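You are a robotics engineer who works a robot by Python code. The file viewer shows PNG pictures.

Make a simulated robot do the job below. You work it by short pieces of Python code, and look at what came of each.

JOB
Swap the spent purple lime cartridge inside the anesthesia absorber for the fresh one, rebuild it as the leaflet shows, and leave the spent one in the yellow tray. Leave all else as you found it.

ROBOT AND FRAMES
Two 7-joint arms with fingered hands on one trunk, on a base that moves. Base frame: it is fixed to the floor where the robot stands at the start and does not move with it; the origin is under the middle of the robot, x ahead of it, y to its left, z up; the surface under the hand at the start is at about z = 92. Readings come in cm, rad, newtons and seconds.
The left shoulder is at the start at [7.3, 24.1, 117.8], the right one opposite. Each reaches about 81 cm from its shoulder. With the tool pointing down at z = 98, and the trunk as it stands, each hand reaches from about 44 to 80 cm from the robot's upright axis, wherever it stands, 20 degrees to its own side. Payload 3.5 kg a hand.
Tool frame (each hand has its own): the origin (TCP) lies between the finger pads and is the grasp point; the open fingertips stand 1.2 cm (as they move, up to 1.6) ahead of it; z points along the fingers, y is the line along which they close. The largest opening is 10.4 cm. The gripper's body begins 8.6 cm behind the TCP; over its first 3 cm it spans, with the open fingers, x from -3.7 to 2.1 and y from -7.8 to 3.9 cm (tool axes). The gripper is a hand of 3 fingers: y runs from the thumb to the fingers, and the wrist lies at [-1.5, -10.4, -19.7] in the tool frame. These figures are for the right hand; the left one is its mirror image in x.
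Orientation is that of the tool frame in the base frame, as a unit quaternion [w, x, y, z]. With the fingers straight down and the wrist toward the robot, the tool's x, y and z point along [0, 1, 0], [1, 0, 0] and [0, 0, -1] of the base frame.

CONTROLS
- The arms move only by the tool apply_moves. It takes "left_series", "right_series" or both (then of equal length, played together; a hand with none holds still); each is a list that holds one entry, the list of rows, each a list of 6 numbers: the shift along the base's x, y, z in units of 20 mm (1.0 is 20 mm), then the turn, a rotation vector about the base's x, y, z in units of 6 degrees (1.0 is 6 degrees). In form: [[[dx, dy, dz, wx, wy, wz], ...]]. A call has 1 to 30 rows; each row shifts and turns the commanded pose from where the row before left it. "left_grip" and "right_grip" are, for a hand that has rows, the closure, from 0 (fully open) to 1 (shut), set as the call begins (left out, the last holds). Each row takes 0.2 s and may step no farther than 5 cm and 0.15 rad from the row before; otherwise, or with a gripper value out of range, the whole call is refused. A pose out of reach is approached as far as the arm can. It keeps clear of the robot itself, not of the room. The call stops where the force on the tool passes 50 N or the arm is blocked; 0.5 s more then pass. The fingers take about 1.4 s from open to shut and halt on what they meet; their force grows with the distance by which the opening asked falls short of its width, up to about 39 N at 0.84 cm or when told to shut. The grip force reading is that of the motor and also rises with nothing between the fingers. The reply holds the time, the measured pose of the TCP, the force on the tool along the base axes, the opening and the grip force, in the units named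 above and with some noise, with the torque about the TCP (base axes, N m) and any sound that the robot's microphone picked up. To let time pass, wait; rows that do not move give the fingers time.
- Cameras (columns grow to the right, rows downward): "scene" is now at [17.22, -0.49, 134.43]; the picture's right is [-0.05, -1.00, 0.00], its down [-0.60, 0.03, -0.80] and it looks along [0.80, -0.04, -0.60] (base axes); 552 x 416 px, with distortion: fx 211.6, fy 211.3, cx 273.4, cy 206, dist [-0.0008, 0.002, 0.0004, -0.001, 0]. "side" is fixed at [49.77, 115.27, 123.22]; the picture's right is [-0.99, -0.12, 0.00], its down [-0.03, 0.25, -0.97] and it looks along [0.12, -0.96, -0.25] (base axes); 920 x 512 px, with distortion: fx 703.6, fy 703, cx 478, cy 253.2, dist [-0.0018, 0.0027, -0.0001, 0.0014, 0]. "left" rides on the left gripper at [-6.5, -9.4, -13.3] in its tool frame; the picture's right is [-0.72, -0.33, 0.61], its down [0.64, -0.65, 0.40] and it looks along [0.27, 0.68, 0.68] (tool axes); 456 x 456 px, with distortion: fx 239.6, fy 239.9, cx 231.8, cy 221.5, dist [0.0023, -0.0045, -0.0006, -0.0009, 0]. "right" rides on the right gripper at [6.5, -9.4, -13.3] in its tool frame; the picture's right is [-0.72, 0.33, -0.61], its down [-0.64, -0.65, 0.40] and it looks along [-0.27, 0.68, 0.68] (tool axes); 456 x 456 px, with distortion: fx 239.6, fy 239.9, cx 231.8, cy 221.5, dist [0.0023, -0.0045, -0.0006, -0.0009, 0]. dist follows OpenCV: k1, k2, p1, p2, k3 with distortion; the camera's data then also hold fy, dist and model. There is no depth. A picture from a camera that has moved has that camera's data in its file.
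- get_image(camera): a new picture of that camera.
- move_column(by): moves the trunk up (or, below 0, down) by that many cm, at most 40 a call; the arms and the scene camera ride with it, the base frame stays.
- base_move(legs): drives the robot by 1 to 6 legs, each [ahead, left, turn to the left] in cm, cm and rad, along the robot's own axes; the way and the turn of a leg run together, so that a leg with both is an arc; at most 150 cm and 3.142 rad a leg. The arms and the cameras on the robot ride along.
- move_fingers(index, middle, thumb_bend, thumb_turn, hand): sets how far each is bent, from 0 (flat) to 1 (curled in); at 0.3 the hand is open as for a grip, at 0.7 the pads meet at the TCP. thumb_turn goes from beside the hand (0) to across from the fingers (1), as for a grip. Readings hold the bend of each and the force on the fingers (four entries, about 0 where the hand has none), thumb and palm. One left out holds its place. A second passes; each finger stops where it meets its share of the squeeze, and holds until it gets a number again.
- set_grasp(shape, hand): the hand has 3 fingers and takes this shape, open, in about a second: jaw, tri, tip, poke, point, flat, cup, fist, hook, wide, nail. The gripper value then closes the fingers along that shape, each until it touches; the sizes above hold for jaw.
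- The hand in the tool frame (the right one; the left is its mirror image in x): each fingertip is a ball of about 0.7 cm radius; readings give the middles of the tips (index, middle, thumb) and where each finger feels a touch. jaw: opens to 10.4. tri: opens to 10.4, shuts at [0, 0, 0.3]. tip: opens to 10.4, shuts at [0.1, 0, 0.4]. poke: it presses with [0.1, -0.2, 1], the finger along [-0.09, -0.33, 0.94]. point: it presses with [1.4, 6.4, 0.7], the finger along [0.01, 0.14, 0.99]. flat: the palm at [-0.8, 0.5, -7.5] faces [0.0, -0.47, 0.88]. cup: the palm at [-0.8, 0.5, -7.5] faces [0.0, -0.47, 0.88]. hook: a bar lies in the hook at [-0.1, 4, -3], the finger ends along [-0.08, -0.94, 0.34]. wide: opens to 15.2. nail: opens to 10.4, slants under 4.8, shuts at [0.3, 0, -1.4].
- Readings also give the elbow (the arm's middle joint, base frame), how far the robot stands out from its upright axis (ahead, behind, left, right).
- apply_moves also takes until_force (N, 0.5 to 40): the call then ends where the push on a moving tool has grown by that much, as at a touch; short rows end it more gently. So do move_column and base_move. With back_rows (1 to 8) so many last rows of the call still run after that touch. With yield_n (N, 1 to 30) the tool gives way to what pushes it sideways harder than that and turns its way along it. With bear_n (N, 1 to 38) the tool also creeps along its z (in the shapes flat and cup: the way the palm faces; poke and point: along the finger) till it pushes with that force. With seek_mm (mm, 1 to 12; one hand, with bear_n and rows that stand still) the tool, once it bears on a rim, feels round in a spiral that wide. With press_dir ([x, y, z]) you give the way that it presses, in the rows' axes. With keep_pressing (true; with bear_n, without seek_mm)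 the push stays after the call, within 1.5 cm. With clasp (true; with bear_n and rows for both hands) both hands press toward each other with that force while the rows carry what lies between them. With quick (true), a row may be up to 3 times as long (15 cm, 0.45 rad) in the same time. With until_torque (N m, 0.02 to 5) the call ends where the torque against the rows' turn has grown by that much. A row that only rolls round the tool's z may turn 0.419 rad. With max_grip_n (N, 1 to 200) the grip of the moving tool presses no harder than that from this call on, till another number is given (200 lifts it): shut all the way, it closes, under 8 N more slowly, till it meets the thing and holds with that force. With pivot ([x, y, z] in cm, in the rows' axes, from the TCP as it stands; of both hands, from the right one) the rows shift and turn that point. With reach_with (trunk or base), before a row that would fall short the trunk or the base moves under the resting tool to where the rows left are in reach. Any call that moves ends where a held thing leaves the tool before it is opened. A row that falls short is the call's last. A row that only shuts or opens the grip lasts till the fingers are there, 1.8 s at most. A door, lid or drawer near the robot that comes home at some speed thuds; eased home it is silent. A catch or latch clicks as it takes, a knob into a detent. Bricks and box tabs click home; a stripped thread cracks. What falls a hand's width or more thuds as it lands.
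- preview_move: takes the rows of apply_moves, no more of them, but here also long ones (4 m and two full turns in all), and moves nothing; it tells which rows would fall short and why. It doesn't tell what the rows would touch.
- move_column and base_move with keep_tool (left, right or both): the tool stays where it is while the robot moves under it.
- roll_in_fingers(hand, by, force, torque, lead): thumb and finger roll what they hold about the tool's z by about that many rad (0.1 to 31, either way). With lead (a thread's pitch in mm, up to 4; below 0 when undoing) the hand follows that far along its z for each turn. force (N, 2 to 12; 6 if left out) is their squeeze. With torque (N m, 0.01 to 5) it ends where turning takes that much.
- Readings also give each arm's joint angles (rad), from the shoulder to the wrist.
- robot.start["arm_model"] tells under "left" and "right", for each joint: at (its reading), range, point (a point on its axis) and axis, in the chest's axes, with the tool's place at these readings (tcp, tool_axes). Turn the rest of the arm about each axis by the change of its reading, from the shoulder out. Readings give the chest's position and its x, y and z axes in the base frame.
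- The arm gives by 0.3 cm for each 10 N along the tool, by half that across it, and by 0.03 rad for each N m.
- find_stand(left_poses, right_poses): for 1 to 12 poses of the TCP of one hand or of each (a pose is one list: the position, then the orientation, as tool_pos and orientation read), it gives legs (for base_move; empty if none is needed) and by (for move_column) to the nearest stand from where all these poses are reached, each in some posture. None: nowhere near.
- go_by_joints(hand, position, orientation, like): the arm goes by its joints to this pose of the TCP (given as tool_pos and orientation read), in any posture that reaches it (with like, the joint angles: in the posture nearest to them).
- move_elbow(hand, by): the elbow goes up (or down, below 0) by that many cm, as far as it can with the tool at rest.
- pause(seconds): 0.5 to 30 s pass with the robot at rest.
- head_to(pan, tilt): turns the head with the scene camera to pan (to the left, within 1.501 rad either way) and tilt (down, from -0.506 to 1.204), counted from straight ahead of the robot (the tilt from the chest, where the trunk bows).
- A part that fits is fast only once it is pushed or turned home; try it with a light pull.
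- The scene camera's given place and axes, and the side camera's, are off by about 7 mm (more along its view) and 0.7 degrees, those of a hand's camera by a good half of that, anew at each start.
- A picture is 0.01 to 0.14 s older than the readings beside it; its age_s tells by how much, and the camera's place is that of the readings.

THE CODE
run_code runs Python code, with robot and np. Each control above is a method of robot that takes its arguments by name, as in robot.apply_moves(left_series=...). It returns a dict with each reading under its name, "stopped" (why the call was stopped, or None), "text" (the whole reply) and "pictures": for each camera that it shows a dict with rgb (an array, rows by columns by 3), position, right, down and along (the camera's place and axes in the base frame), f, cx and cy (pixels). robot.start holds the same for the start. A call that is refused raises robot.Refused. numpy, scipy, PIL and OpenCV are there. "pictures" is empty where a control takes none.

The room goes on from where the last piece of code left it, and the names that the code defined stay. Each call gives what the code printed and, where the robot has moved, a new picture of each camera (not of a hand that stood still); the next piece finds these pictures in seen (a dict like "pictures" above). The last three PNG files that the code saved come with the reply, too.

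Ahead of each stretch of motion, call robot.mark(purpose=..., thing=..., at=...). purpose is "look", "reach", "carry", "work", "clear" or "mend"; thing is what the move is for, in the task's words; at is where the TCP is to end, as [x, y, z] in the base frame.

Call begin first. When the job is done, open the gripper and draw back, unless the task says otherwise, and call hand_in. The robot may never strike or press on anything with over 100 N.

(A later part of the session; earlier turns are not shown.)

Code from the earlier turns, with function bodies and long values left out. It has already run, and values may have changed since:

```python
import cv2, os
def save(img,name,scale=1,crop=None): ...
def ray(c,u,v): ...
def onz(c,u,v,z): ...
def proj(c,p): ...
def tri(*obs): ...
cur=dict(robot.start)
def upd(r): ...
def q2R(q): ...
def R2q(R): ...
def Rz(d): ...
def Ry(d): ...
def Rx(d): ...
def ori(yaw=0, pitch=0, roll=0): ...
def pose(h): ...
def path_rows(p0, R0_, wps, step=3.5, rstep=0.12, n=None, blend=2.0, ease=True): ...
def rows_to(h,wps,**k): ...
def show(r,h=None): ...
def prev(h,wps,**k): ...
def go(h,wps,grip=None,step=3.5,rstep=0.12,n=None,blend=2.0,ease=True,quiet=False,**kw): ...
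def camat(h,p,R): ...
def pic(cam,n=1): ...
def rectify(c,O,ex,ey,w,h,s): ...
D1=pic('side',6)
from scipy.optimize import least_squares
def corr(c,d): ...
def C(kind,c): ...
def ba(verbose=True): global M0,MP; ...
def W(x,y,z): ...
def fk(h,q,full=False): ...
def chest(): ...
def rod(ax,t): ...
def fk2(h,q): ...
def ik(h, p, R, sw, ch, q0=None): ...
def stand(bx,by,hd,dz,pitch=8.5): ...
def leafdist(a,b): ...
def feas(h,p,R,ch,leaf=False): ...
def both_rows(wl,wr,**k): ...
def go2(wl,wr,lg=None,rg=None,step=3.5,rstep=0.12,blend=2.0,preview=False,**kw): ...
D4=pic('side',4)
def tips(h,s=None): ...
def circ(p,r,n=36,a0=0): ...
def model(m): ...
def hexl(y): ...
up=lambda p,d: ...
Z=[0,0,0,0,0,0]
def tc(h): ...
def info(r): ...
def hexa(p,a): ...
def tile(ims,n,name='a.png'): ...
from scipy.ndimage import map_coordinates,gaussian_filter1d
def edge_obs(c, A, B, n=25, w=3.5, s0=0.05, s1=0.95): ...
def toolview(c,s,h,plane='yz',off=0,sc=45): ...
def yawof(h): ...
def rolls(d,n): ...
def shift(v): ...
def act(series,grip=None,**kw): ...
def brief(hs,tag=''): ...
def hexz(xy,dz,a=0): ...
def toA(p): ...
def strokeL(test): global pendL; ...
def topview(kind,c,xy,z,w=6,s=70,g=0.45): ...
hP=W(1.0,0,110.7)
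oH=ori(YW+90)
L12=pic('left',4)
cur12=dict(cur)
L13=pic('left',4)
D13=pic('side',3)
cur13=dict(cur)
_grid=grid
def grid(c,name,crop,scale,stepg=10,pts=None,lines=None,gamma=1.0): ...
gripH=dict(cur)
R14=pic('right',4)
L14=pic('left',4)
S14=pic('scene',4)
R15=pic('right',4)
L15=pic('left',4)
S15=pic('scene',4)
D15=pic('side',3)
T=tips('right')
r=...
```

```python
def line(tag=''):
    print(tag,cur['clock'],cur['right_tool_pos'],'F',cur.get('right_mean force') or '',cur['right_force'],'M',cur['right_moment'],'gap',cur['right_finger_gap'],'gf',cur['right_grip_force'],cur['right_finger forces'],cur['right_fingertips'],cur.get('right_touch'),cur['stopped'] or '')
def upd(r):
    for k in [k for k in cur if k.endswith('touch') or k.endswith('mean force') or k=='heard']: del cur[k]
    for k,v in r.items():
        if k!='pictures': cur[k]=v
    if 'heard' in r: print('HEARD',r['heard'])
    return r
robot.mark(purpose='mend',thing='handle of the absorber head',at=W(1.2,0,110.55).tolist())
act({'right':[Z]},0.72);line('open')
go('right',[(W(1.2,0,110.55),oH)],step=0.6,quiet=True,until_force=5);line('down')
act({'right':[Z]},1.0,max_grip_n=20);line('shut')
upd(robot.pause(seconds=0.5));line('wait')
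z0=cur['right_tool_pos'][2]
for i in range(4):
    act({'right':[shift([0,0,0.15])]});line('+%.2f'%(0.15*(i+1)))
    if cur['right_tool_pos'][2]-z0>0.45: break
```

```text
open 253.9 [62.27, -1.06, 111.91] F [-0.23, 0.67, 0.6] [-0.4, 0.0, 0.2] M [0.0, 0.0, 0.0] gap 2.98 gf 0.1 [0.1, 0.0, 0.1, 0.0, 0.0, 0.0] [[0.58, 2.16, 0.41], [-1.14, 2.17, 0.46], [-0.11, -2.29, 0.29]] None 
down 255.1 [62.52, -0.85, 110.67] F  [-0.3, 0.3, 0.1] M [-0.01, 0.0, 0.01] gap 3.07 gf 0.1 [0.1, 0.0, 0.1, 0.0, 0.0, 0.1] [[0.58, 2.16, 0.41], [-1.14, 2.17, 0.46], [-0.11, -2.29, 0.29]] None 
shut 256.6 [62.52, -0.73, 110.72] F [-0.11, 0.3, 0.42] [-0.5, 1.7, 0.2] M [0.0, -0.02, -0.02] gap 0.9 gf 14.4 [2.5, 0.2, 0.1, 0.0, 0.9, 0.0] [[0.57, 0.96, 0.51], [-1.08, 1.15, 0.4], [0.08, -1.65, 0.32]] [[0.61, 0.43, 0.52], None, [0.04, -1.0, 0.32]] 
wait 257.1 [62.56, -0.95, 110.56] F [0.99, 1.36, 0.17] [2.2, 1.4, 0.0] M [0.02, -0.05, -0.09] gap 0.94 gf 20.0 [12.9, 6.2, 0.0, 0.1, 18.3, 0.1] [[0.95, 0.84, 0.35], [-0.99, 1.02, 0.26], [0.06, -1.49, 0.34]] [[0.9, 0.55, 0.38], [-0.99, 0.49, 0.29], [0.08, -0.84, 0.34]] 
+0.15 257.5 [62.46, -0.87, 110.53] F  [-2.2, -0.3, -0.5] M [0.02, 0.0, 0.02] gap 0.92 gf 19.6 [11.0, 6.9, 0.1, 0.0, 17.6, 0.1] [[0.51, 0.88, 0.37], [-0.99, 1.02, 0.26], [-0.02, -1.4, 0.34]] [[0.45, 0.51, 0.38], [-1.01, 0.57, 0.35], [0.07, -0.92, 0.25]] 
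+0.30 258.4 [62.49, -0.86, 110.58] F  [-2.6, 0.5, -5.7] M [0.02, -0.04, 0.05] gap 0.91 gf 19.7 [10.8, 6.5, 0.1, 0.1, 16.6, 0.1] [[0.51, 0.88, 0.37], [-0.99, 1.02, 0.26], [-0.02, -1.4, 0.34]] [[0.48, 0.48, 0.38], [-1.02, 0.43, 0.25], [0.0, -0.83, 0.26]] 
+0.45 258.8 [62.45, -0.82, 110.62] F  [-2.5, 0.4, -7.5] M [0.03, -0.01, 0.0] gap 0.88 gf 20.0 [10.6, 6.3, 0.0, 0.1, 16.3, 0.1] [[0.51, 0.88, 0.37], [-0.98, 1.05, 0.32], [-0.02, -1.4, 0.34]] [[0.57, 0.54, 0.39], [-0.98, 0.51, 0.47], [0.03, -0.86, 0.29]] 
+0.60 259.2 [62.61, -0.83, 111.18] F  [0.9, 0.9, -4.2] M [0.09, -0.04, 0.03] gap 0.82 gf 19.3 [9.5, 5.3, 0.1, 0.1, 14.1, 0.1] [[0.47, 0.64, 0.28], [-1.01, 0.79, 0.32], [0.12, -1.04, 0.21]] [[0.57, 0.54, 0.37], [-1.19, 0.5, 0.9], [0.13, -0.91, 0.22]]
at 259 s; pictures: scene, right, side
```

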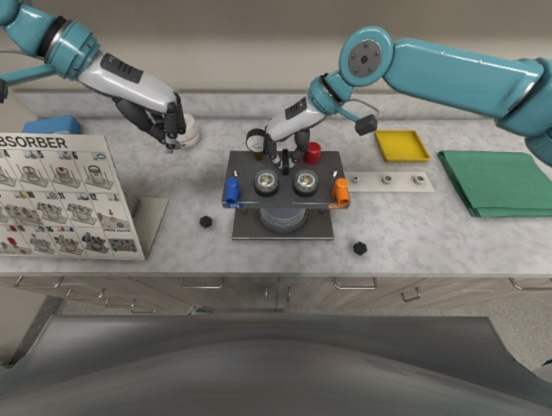

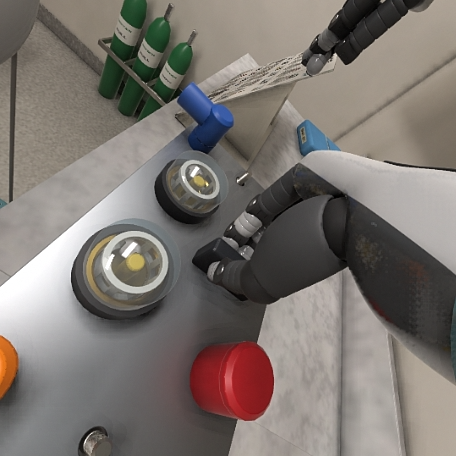

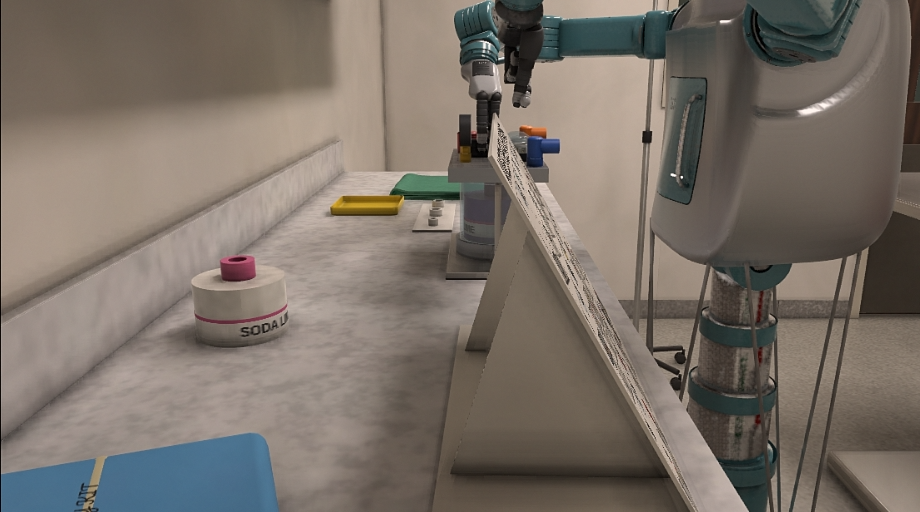

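```python
R16=pic('right',4);L16=pic('left',6);S16=pic('scene',6);D16=pic('side',6)
def dif(a,b): 
    d=np.abs(a['rgb'].astype(int)-b['rgb'].astype(int))*4;return dict(a,rgb=d.clip(0,255).astype(np.uint8))
tile([grid(D16,'t.png',(430,95,570,235),5,0,gamma=0.6),grid(dif(D16,D13),'t.png',(430,95,570,235),5,0),grid(L16,'t.png',(180,100,320,240),5,0,gamma=0.6),grid(dif(L16,L14),'t.png',(180,100,320,240),5,0)],2)
tile([grid(C('right',R16),'t.png',(170,210,270,310),7,0,gamma=0.55,pts=tips('right')),grid(C('scene',S16),'t.png',(260,130,310,180),14,0,pts=tips('right'),gamma=0.55)],2,'b.png')
```

```text
at 259 s; pictures: a.png, b.png
```

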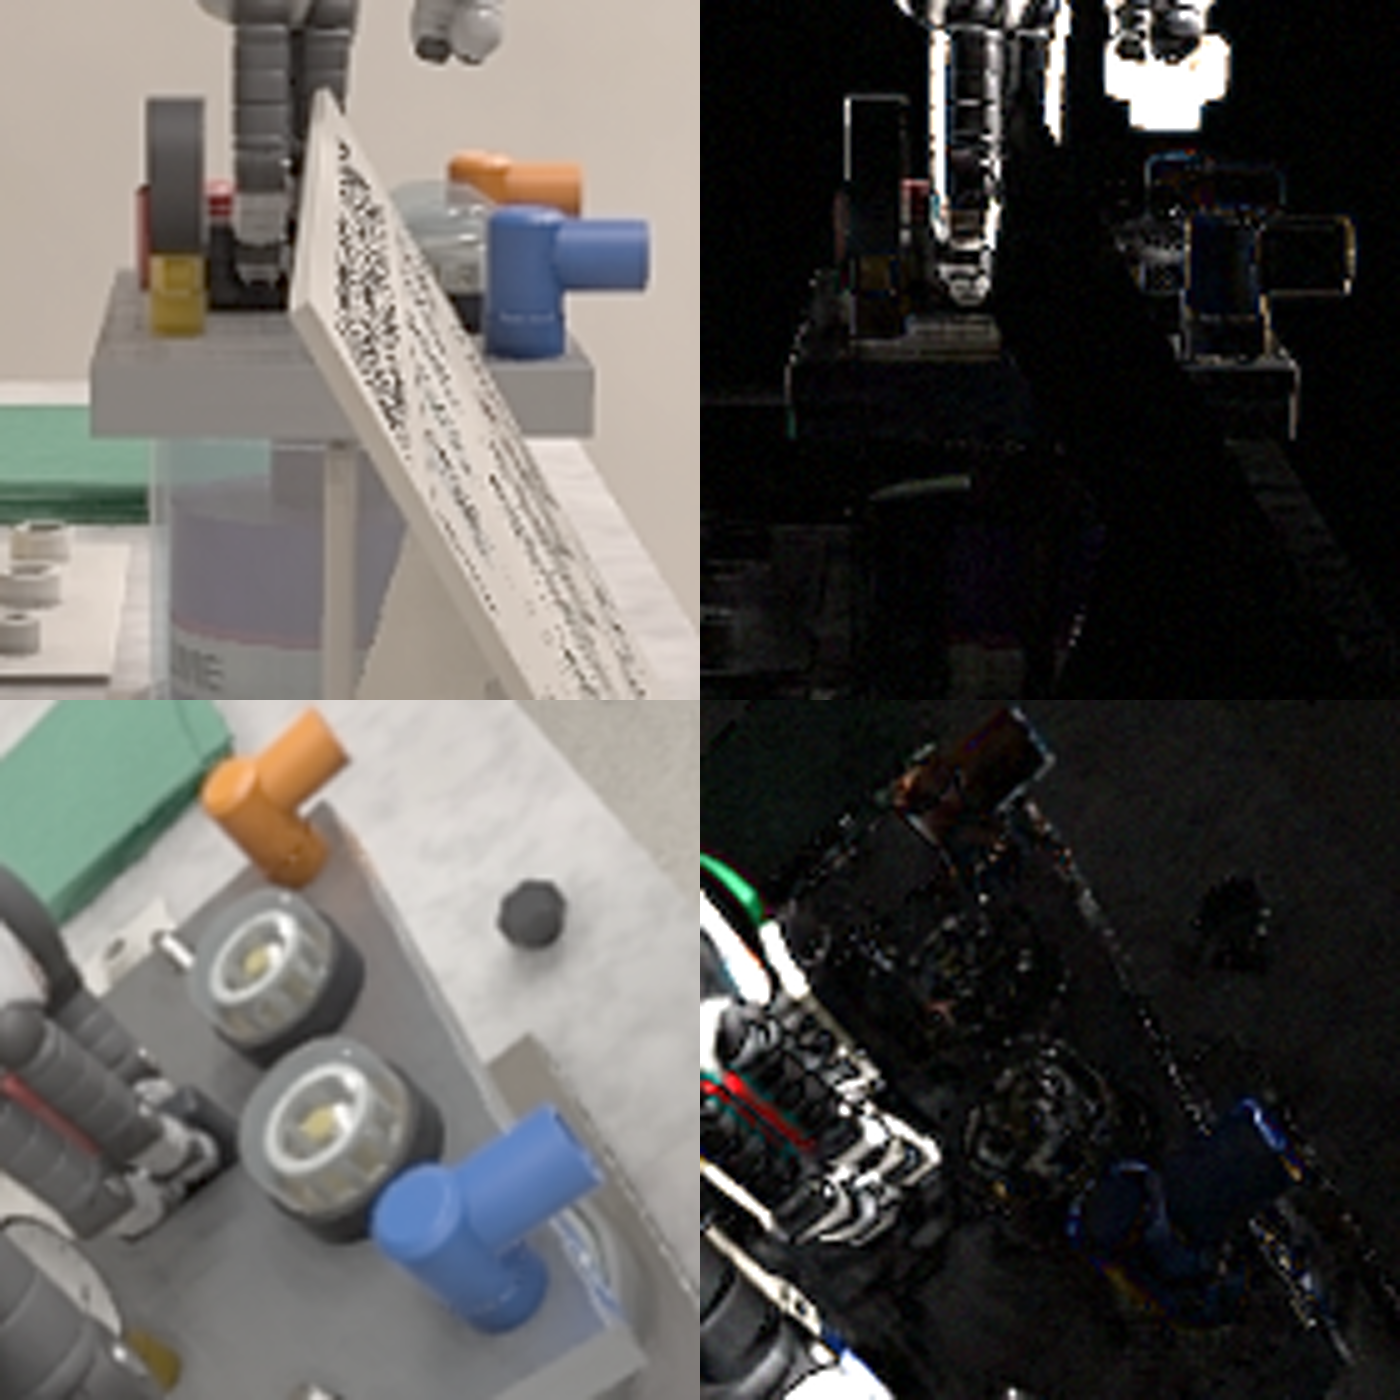

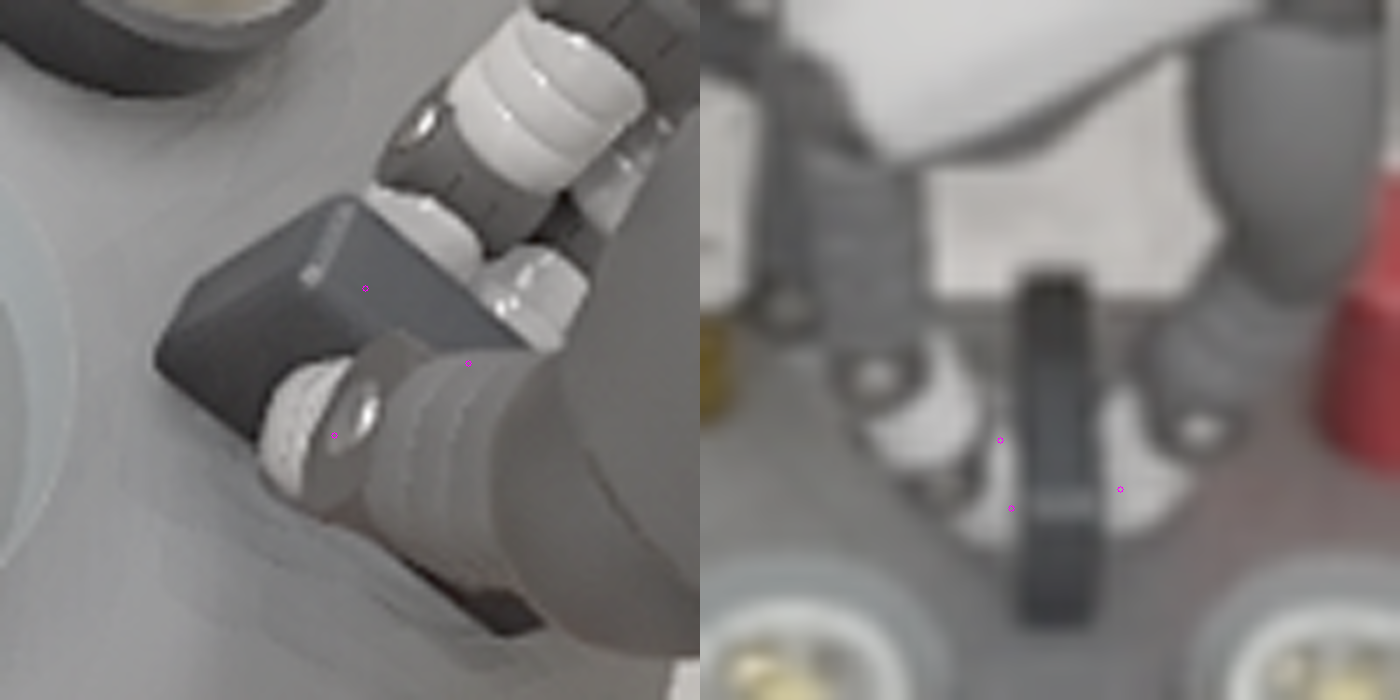

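```python
z0=cur['right_tool_pos'][2]
for i in range(3):
    act({'right':[shift([0,0,0.15]),Z,Z]});line('+%.2f'%(0.15*(i+1)))
    if cur['right_tool_pos'][2]-z0>0.3: break
D17=pic('side',4)
tile([grid(D17,'t.png',(430,95,570,235),5,0,gamma=0.6),grid(dif(D17,D16),'t.png',(430,95,570,235),5,0)],2)
```

```text
+0.15 259.9 [62.6, -0.83, 111.19] F [2.1, 0.56, -4.7] [1.3, -0.2, -5.5] M [0.06, -0.04, 0.0] gap 0.76 gf 19.8 [9.6, 5.1, 0.0, 0.0, 14.3, 0.0] [[0.47, 0.64, 0.28], [-1.01, 0.79, 0.32], [0.12, -1.04, 0.21]] [[0.51, 0.47, 0.29], [-1.17, 0.54, 0.93], [0.11, -0.9, 0.22]] 
+0.30 260.6 [62.59, -0.84, 111.21] F [1.79, 0.58, -7.58] [2.8, 0.4, -7.1] M [0.07, 0.03, 0.03] gap 0.76 gf 20.1 [9.7, 4.6, 0.1, 0.1, 13.8, 0.0] [[0.47, 0.64, 0.28], [-1.01, 0.79, 0.32], [0.12, -1.04, 0.21]] [[0.52, 0.55, 0.33], [-1.2, 0.47, 0.97], [0.03, -0.87, 0.25]] 
+0.45 261.7 [62.69, -0.51, 112.99] F [0.58, -1.34, 8.42] [0.8, 5.9, 17.9] M [0.13, 0.07, 0.08] gap 0.49 gf 20.5 [14.6, 8.1, 0.1, 0.1, 0.0, 0.0] [[0.46, -0.13, 0.11], [-1.06, 0.6, 0.35], [-0.28, 0.3, -0.3]] [[0.48, 0.07, 0.51], [-1.17, 0.27, 0.76], None]
at 262 s; pictures: scene, right, side, a.png
```

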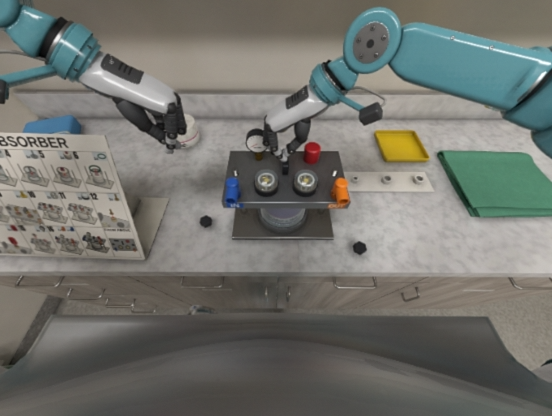

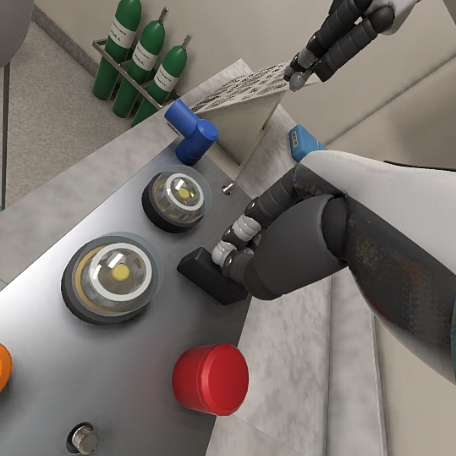

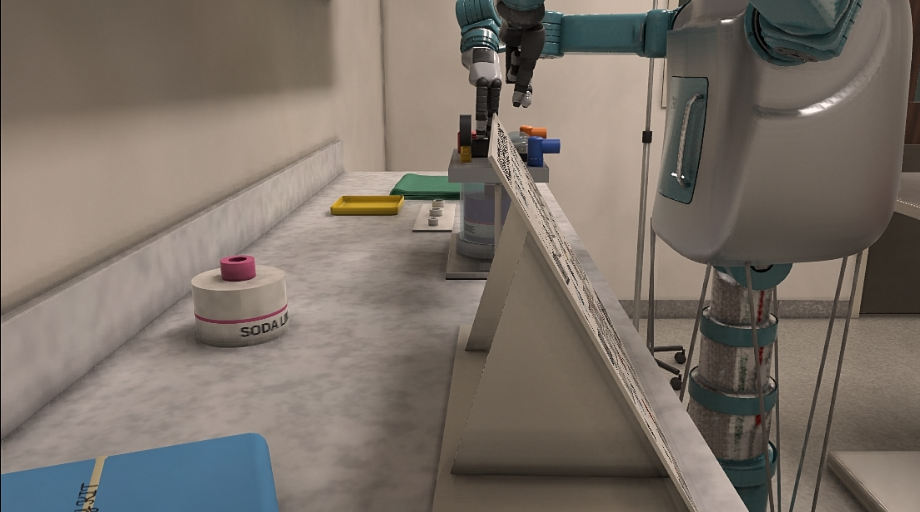

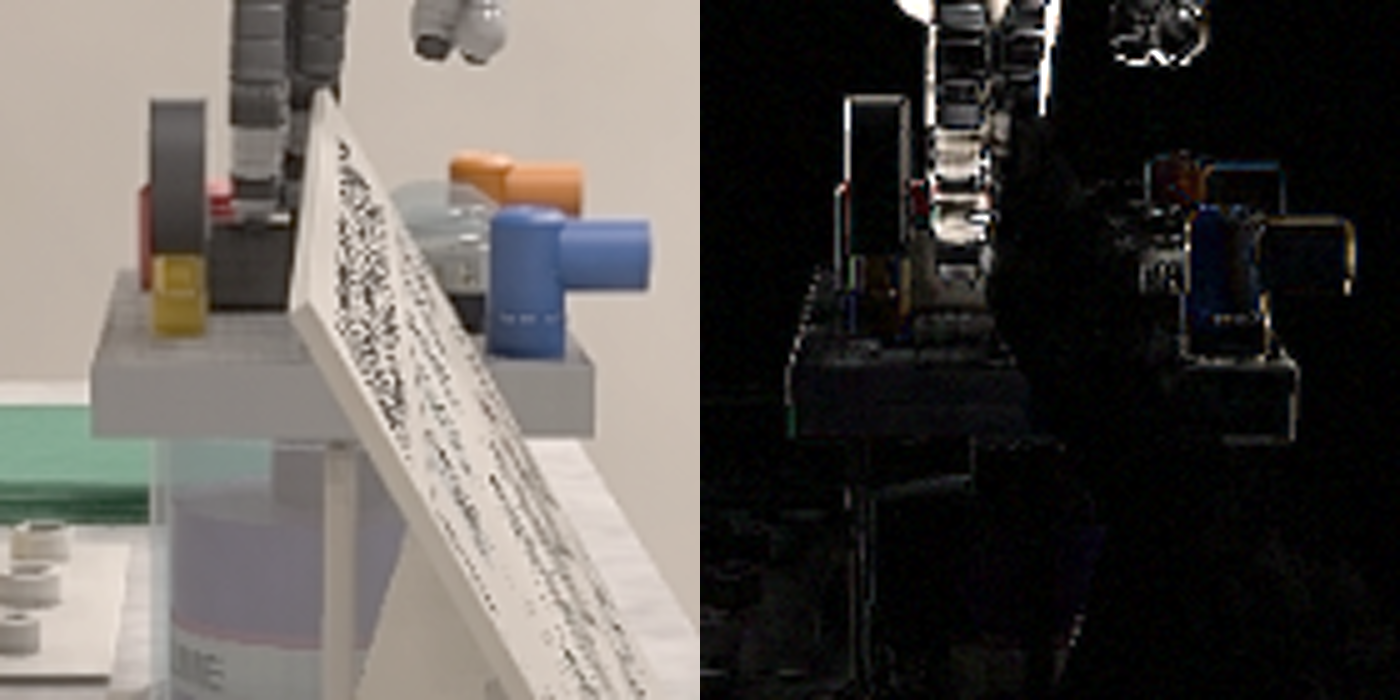

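```python
robot.mark(purpose='mend',thing='handle of the absorber head',at=W(1.4,0,110.5).tolist())
act({'right':[Z]},0.70);line('open')
go('right',[(W(1.4,0,110.5),oH)],step=0.6,quiet=True,until_force=5);line('down')
act({'right':[Z]},1.0,max_grip_n=200);line('shut')
act({'right':[Z,Z,Z]});line('wait')
z0=cur['right_tool_pos'][2];fprev=0
for i in range(9):
    act({'right':[shift([0,0,0.15]),Z,Z]});line('+%.2f'%(0.15*(i+1)))
    fz=cur['right_mean force'][2]
    if cur['right_tool_pos'][2]-z0>0.4 or fz>fprev+1.5: break
    fprev=min(fprev,fz)
D18=pic('side',4)
tile([grid(D18,'t.png',(430,95,570,235),5,0,gamma=0.6),grid(dif(D18,D17),'t.png',(430,95,570,235),5,0)],2)
```

```text
open 263.6 [62.87, -0.51, 112.95] F [0.15, 0.13, 0.6] [-0.1, 0.4, -0.1] M [0.03, -0.03, -0.01] gap 3.16 gf 0.1 [0.0, 0.0, 0.0, 0.0, 0.0, 0.0] [[0.61, 2.29, 0.41], [-1.09, 2.26, 0.38], [0.0, -2.33, 0.29]] None 
down 265.2 [62.46, -0.95, 110.4] F  [0.3, -0.2, 0.7] M [0.02, 0.02, -0.02] gap 3.16 gf 0.0 [0.5, 0.4, 0.0, 0.1, 0.0, 0.0] [[0.61, 2.29, 0.41], [-1.09, 2.26, 0.38], [0.0, -2.33, 0.29]] [[1.03, 2.19, 1.15], [-0.71, 2.12, 1.19], None] stopped in row 5 (right hand): the force on the tool changed by as much as was asked; the commanded pose now lies on the row's line, as far along as the tool got
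shut 266.7 [62.62, -0.93, 110.44] F [0.15, 0.96, 0.76] [3.0, 5.7, -0.1] M [0.05, -0.05, -0.21] gap 0.81 gf 39.2 [21.3, 9.2, 0.1, 0.0, 25.5, 0.0] [[1.26, 0.87, 0.47], [-1.08, 1.0, 0.38], [0.12, -1.35, 0.36]] [[1.24, 0.49, 0.41], [-1.06, 0.5, 0.47], [0.04, -0.87, 0.3]] 
wait 267.4 [62.33, -0.89, 110.49] F [-0.67, 0.38, 1.93] [-1.8, -0.9, 2.8] M [0.15, -0.03, 0.04] gap 0.42 gf 38.5 [22.1, 14.0, 0.0, 0.0, 35.8, 0.1] [[0.55, 0.71, 0.31], [-1.16, 0.76, 0.4], [-0.03, -0.9, 0.28]] [[0.6, 0.58, 0.31], [-1.35, 0.54, 0.98], [0.04, -0.83, 0.16]] 
+0.15 268.1 [62.34, -0.89, 110.5] F [-2.26, -0.22, 0.42] [-2.9, -1.0, 0.9] M [0.15, 0.0, 0.06] gap 0.41 gf 39.0 [22.0, 13.6, 0.1, 0.0, 35.7, 0.1] [[0.55, 0.71, 0.31], [-1.16, 0.76, 0.4], [-0.03, -0.9, 0.28]] [[0.7, 0.55, 0.28], [-1.34, 0.61, 1.0], [0.14, -0.79, 0.27]] 
+0.30 268.8 [62.35, -0.9, 110.51] F [-2.81, -0.36, -1.57] [-2.5, 0.3, -1.4] M [0.11, -0.02, 0.03] gap 0.41 gf 38.6 [22.0, 13.6, 0.0, 0.0, 35.3, 0.1] [[0.55, 0.71, 0.31], [-1.16, 0.76, 0.4], [-0.03, -0.9, 0.28]] [[0.65, 0.6, 0.31], [-1.32, 0.67, 1.01], [0.01, -0.75, 0.15]] 
+0.45 269.5 [62.34, -0.91, 110.53] F [-1.31, 0.36, -4.62] [-1.6, 0.1, -5.0] M [0.17, 0.01, 0.03] gap 0.37 gf 39.2 [22.0, 12.9, 0.0, 0.0, 34.9, 0.0] [[0.55, 0.71, 0.31], [-1.12, 0.91, 0.38], [-0.03, -0.9, 0.28]] [[0.55, 0.57, 0.25], [-1.28, 0.58, 0.95], [0.05, -0.91, 0.25]] 
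+0.60 270.4 [62.39, -0.94, 111.45] F [-0.77, -1.15, 2.21] [-0.5, -1.3, 5.5] M [0.11, 0.05, 0.13] gap 0.26 gf 39.5 [22.8, 13.8, 0.0, 0.0, 37.5, 0.0] [[0.65, 0.55, 0.32], [-1.24, 0.78, 0.47], [-0.03, -0.9, 0.28]] [[0.58, 0.62, 0.25], [-1.47, 0.61, 1.07], [0.01, -0.76, 0.2]]
at 270 s; pictures: scene, right, side, a.png
```

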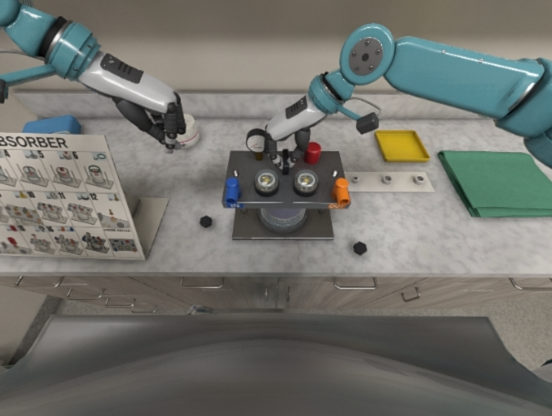

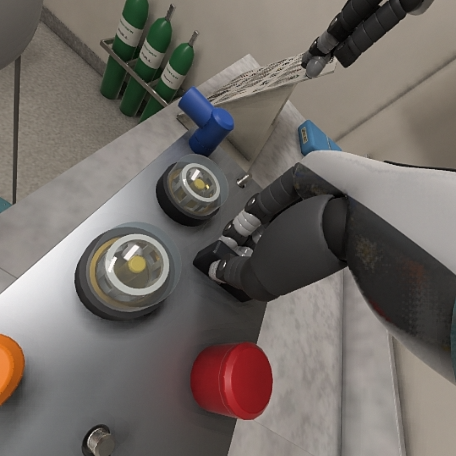

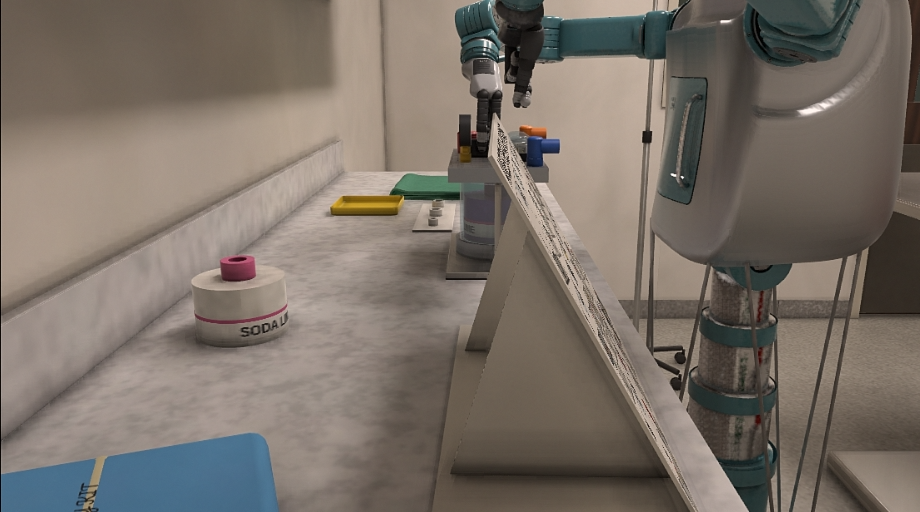

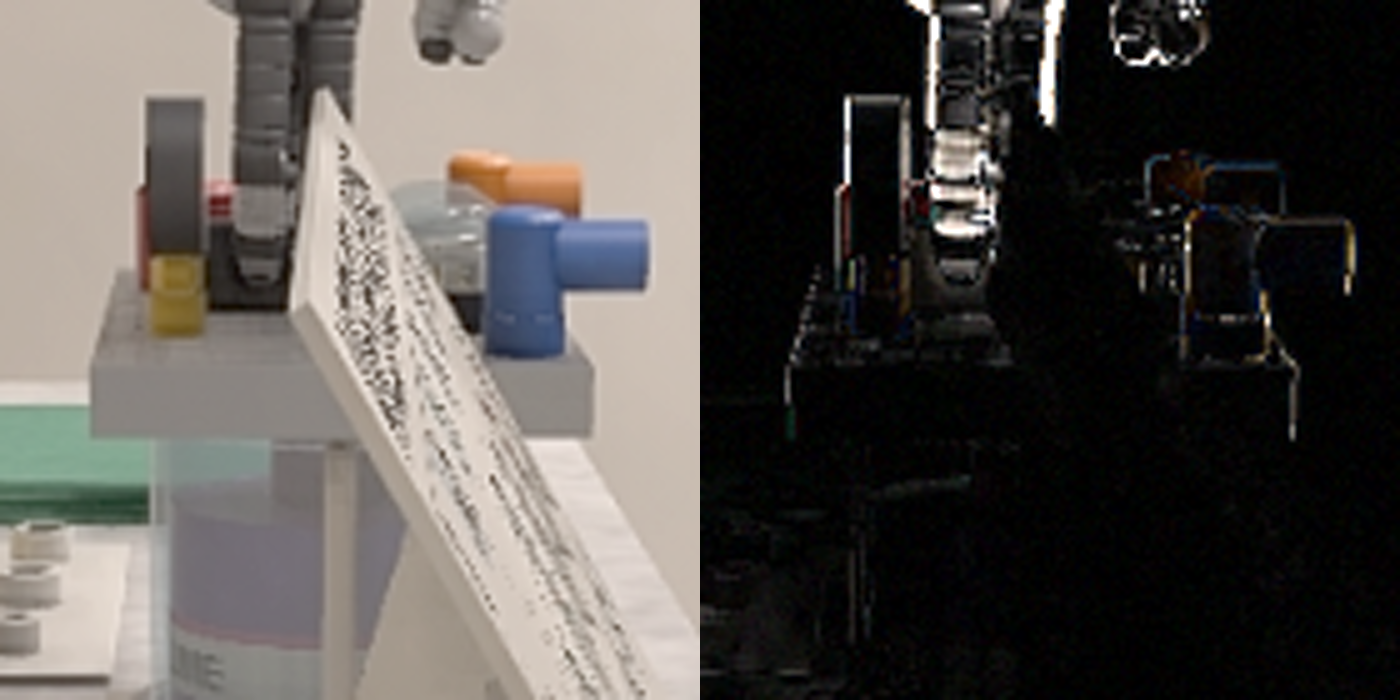

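```python
def flow(a,b,box):
    x0,y0,x1,y1=box
    A=cv2.cvtColor(a['rgb'],cv2.COLOR_RGB2GRAY).astype(np.float32);B=cv2.cvtColor(b['rgb'],cv2.COLOR_RGB2GRAY).astype(np.float32)
    A=cv2.GaussianBlur(A,(0,0),0.8);B=cv2.GaussianBlur(B,(0,0),0.8)
    yy,xx=np.mgrid[y0:y1,x0:x1];t=A[y0:y1,x0:x1]
    f=lambda p:(map_coordinates(B,[yy+p[1],xx+p[0]],order=3)*p[2]+p[3]-t).ravel()
    return least_squares(f,[0,0,1,0],diff_step=None,x_scale=[1,1,.1,10],loss='soft_l1',f_scale=3,method='trf',jac=lambda p:np.stack([(f(p+d)-f(p-d))/(2*np.abs(d).sum()) for d in np.diag([.05,.05,.01,.5])],1)).x[:2]
boxes=dict(gauge=(456,111,468,122),blue=(545,135,563,156),orange=(530,122,550,133),headBL=(444,163,456,186),headFL=(540,170,553,186),cart=(456,215,480,245),plate=(442,262,460,283))
for nm,c in dict(D4=D4,D13=D13,D15=D15,D16=D16,D17=D17,D18=D18).items():
    print(nm,{k:flow(D1,c,b).round(2).tolist() for k,b in boxes.items()})
```

```text
D4 {'gauge': [0.04, -0.56], 'blue': [-0.0, -0.04], 'orange': [-0.1, 0.22], 'headBL': [-0.0, 0.01], 'headFL': [-0.01, 0.02], 'cart': [0.07, 0.17], 'plate': [-0.1, 0.0]}
D13 {'gauge': [0.05, -0.69], 'blue': [-0.03, -0.15], 'orange': [-0.03, 0.02], 'headBL': [-0.02, -0.05], 'headFL': [-0.02, -0.08], 'cart': [0.09, -0.02], 'plate': [-0.21, 0.12]}
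D15 {'gauge': [0.08, -0.5], 'blue': [-0.04, -0.07], 'orange': [0.05, 0.1], 'headBL': [-0.03, -0.0], 'headFL': [-0.01, -0.09], 'cart': [0.08, 0.03], 'plate': [-0.09, 0.03]}
D16 {'gauge': [-0.37, -0.5], 'blue': [-0.28, -0.08], 'orange': [0.06, 0.04], 'headBL': [-0.17, -0.0], 'headFL': [-0.23, -0.11], 'cart': [0.07, 0.01], 'plate': [-0.09, 0.01]}
D17 {'gauge': [0.18, -0.03], 'blue': [0.05, -0.02], 'orange': [0.14, 0.37], 'headBL': [0.01, 0.04], 'headFL': [-0.01, 0.01], 'cart': [0.22, -0.0], 'plate': [-0.07, 0.03]}
D18 {'gauge': [-0.39, -0.44], 'blue': [-0.32, -0.05], 'orange': [0.07, 0.09], 'headBL': [-0.2, 0.02], 'headFL': [-0.29, -0.02], 'cart': [0.14, 0.03], 'plate': [-0.08, 0.02]}
at 270 s; pictures: none, as the robot has not moved
```

```python
L18=pic('left',6);R18=pic('right',6);S18=pic('scene',6)
tile([grid(L12,'t.png',(195,225,275,325),6,0,gamma=0.5),grid(L13,'t.png',(195,225,275,325),6,0,gamma=0.5),grid(dif(L12,L13),'t.png',(195,225,275,325),6,0)],3)
tile([grid(c,'t.png',(185,215,265,305),8,0,gamma=0.55) for c in(R14,R18)]+[grid(c,'t.png',(190,172,230,217),16,0,gamma=0.55) for c in(L14,L18)],2,'b.png')
print(cur12['left_fingertips'],cur13['left_fingertips'],cur12['left_grip_force'],cur12['left_finger_gap'])
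print([x for x in dir(robot) if not x.startswith('_')])
```

```text
[[0.0, 1.9, 0.32], [0.83, -0.18, -5.74], [-0.01, -2.1, 0.28]] [[0.0, 1.9, 0.32], [0.83, -0.18, -5.74], [-0.01, -2.1, 0.28]] 6.0 2.87
['Refused', 'start']
at 270 s; pictures: a.png, b.png
```

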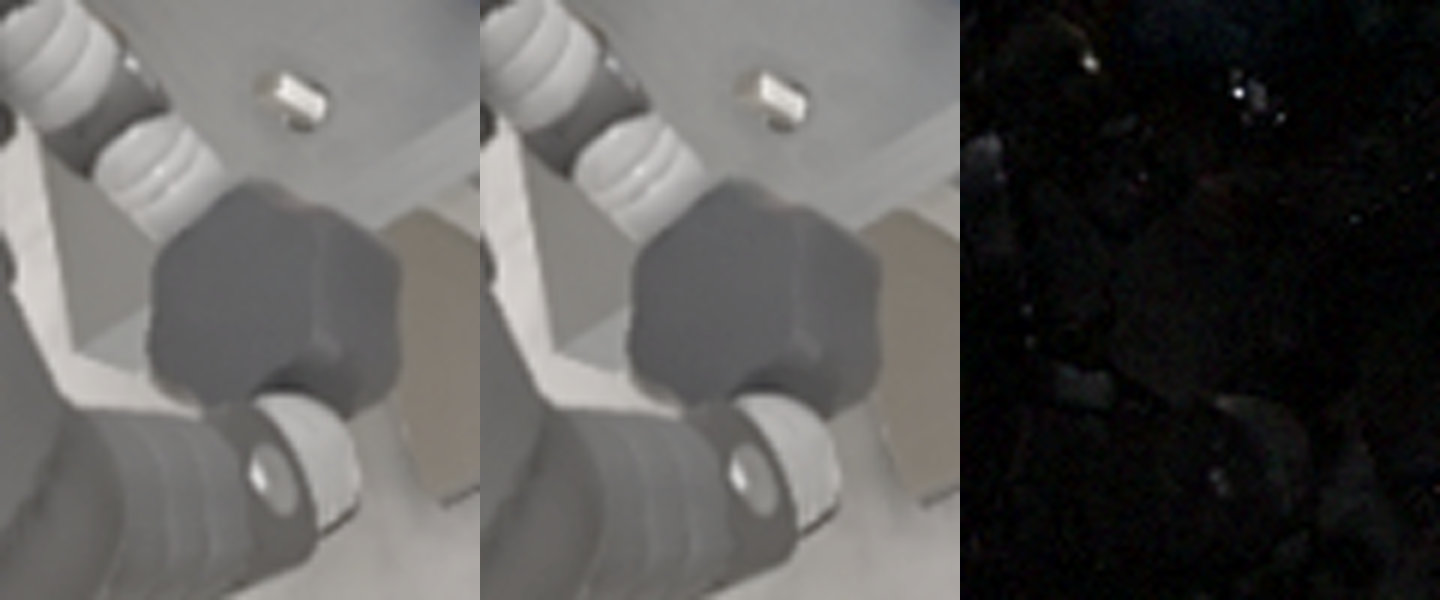

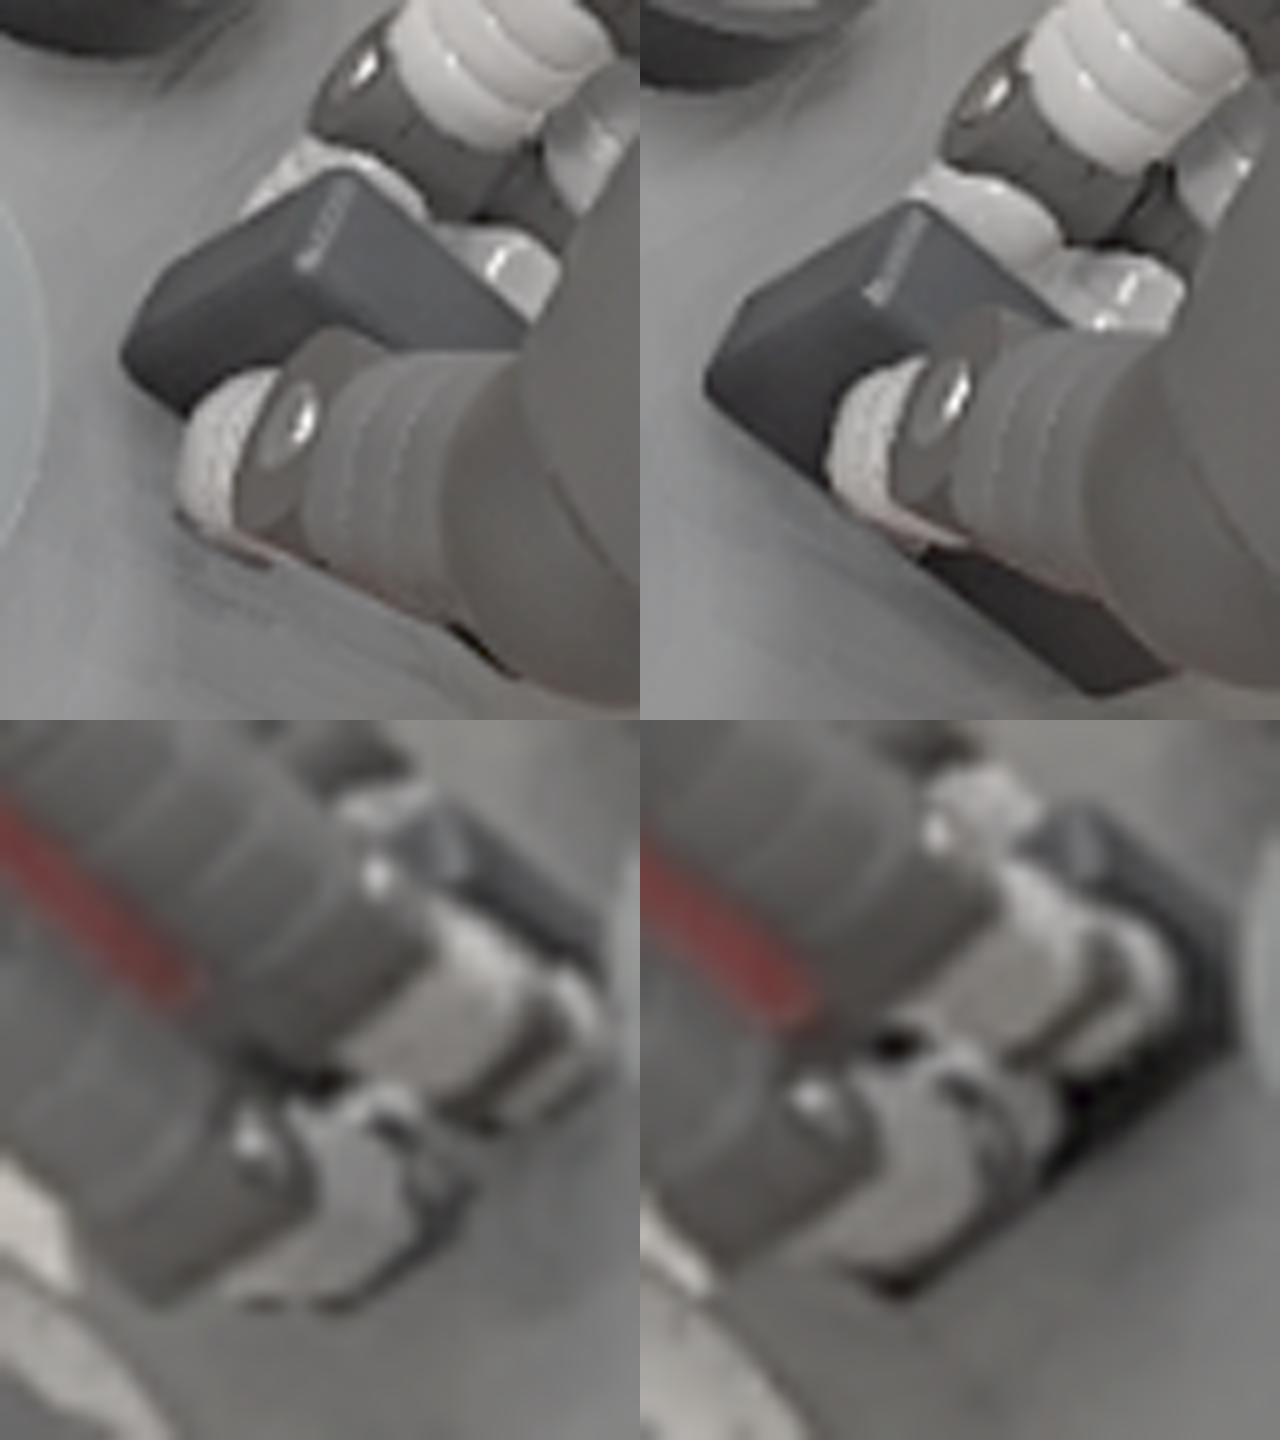

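```python
tgt=np.array([62.32,-1.02,110.65])
robot.mark(purpose='mend',thing='handle of the absorber head',at=tgt.tolist())
act({'right':[Z]},0.76);line('open')
go('right',[(tgt,oH)],step=0.5,quiet=True);line('down')
act({'right':[Z]},1.0,max_grip_n=12);line('shut')
act({'right':[Z,Z,Z]});line('wait')
z0=cur['right_tool_pos'][2];fprev=0
for i in range(9):
    act({'right':[shift([0,0,0.13]),Z,Z]});line('+%.2f'%(0.13*(i+1)))
    fz=cur['right_mean force'][2]
    if cur['right_tool_pos'][2]-z0>0.4 or fz>fprev+1.5: break
    fprev=min(fprev,fz)
D19=pic('side',4)
print({k:flow(D1,D19,b).round(2).tolist() for k,b in boxes.items()})
tile([grid(D19,'t.png',(430,95,570,235),5,0,gamma=0.6),grid(dif(D19,D17),'t.png',(430,95,570,235),5,0)],2)
```

```text
open 272.1 [62.38, -0.94, 111.45] F [0.16, -0.12, 0.26] [0.1, -1.2, 0.4] M [0.01, 0.03, 0.01] gap 2.7 gf 0.0 [0.0, 0.0, 0.0, 0.0, 0.1, 0.0] [[0.61, 1.85, 0.41], [-1.1, 1.95, 0.24], [0.05, -2.13, 0.17]] None 
down 273.1 [62.45, -1.06, 110.38] F  [-0.1, 0.2, 2.1] M [0.03, 0.0, -0.01] gap 2.7 gf 0.1 [2.1, 0.1, 0.0, 0.0, 0.0, 0.0] [[0.61, 1.85, 0.41], [-1.1, 1.95, 0.24], [0.02, -2.11, 0.27]] [[0.97, 1.94, 1.17], None, None] 
shut 274.5 [62.43, -1.03, 110.36] F [-0.06, 0.94, 2.7] [0.8, 2.3, 2.8] M [0.02, 0.03, -0.01] gap 1.32 gf 12.2 [5.6, 2.9, 0.0, 0.0, 4.9, 0.0] [[0.64, 1.18, 0.34], [-1.1, 1.2, 0.35], [0.0, -1.37, 0.21]] [[0.81, 0.76, 0.71], [-1.01, 0.69, 0.6], [-0.03, -0.84, 0.26]] 
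wait 275.3 [62.42, -1.06, 110.35] F [-0.36, 1.68, 2.72] [-1.5, 1.2, 2.9] M [0.04, 0.03, 0.0] gap 1.21 gf 11.9 [9.1, 4.1, 0.0, 0.0, 10.2, 0.0] [[0.5, 1.06, 0.28], [-1.1, 1.2, 0.35], [0.01, -1.35, 0.2]] [[0.54, 0.73, 0.48], [-1.09, 0.78, 0.43], [0.01, -0.83, 0.23]] 
+0.13 276.0 [62.42, -1.09, 110.36] F [0.25, 3.1, 0.59] [-0.8, 3.0, 0.1] M [0.04, 0.01, 0.02] gap 1.2 gf 12.0 [8.5, 4.4, 0.0, 0.1, 9.5, 0.0] [[0.53, 1.1, 0.39], [-1.1, 1.2, 0.35], [0.01, -1.35, 0.2]] [[0.61, 0.7, 0.37], [-1.04, 0.79, 0.38], [0.03, -0.67, 0.24]] 
+0.26 276.7 [62.42, -1.07, 110.38] F [0.17, 1.33, -1.39] [0.0, 1.0, -1.9] M [0.03, -0.04, -0.02] gap 1.19 gf 12.5 [6.8, 3.9, 0.0, 0.1, 9.5, 0.1] [[0.53, 1.1, 0.39], [-1.1, 1.2, 0.35], [0.01, -1.35, 0.2]] [[0.46, 0.65, 0.39], [-1.09, 0.72, 0.37], [-0.04, -0.74, 0.19]] 
+0.39 277.4 [62.3, -0.97, 110.41] F [-0.28, 2.48, -6.25] [-0.8, 2.4, -6.8] M [0.01, 0.04, 0.05] gap 1.13 gf 11.5 [7.0, 4.3, 0.0, 0.0, 8.5, 0.0] [[0.46, 1.19, 0.39], [-1.1, 1.2, 0.35], [-0.03, -1.16, 0.25]] [[0.56, 0.74, 0.39], [-1.06, 0.67, 0.41], [0.04, -0.69, 0.26]] 
+0.52 278.1 [62.45, -1.09, 110.62] F [-1.2, 1.81, -8.52] [-1.1, 1.4, -7.8] M [0.01, 0.0, 0.03] gap 1.12 gf 11.5 [6.0, 3.3, 0.0, 0.1, 8.2, 0.0] [[0.52, 1.12, 0.38], [-1.0, 1.14, 0.38], [-0.08, -1.29, 0.25]] [[0.49, 0.62, 0.35], [-1.15, 0.65, 0.38], [-0.01, -0.67, 0.22]] 
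+0.65 278.8 [62.44, -1.05, 110.61] F [-0.95, 1.74, -8.61] [-1.5, 1.8, -8.5] M [0.03, 0.06, -0.01] gap 1.13 gf 12.2 [6.7, 3.8, 0.0, 0.0, 7.9, 0.0] [[0.49, 1.26, 0.4], [-1.0, 1.14, 0.38], [0.01, -1.31, 0.15]] [[0.54, 0.74, 0.46], [-0.97, 0.69, 0.42], [-0.06, -0.82, 0.16]] 
+0.78 279.5 [62.44, -1.05, 110.62] F [-1.24, 2.48, -8.16] [-1.7, 3.0, -8.4] M [0.02, -0.02, 0.05] gap 1.13 gf 11.8 [6.8, 4.0, 0.0, 0.0, 7.8, 0.0] [[0.49, 1.26, 0.4], [-1.0, 1.14, 0.38], [0.01, -1.31, 0.15]] [[0.54, 0.64, 0.37], [-0.97, 0.67, 0.44], [0.05, -0.73, 0.23]] 
+0.91 280.4 [62.42, -1.01, 110.85] F [-0.12, 2.74, -8.71] [0.5, 2.5, -7.8] M [0.03, 0.02, -0.01] gap 1.12 gf 12.2 [6.3, 4.2, 0.0, 0.1, 8.3, 0.1] [[0.49, 1.26, 0.4], [-1.0, 1.14, 0.38], [0.01, -1.31, 0.15]] [[0.53, 0.69, 0.43], [-1.13, 0.76, 0.4], [0.0, -0.74, 0.22]] 
{'gauge': [-0.39, -0.03], 'blue': [-0.33, -0.07], 'orange': [0.06, 0.37], 'headBL': [-0.23, 0.02], 'headFL': [-0.31, -0.12], 'cart': [0.15, 0.03], 'plate': [-0.1, 0.03]}
at 280 s; pictures: scene, right, side, a.png
```

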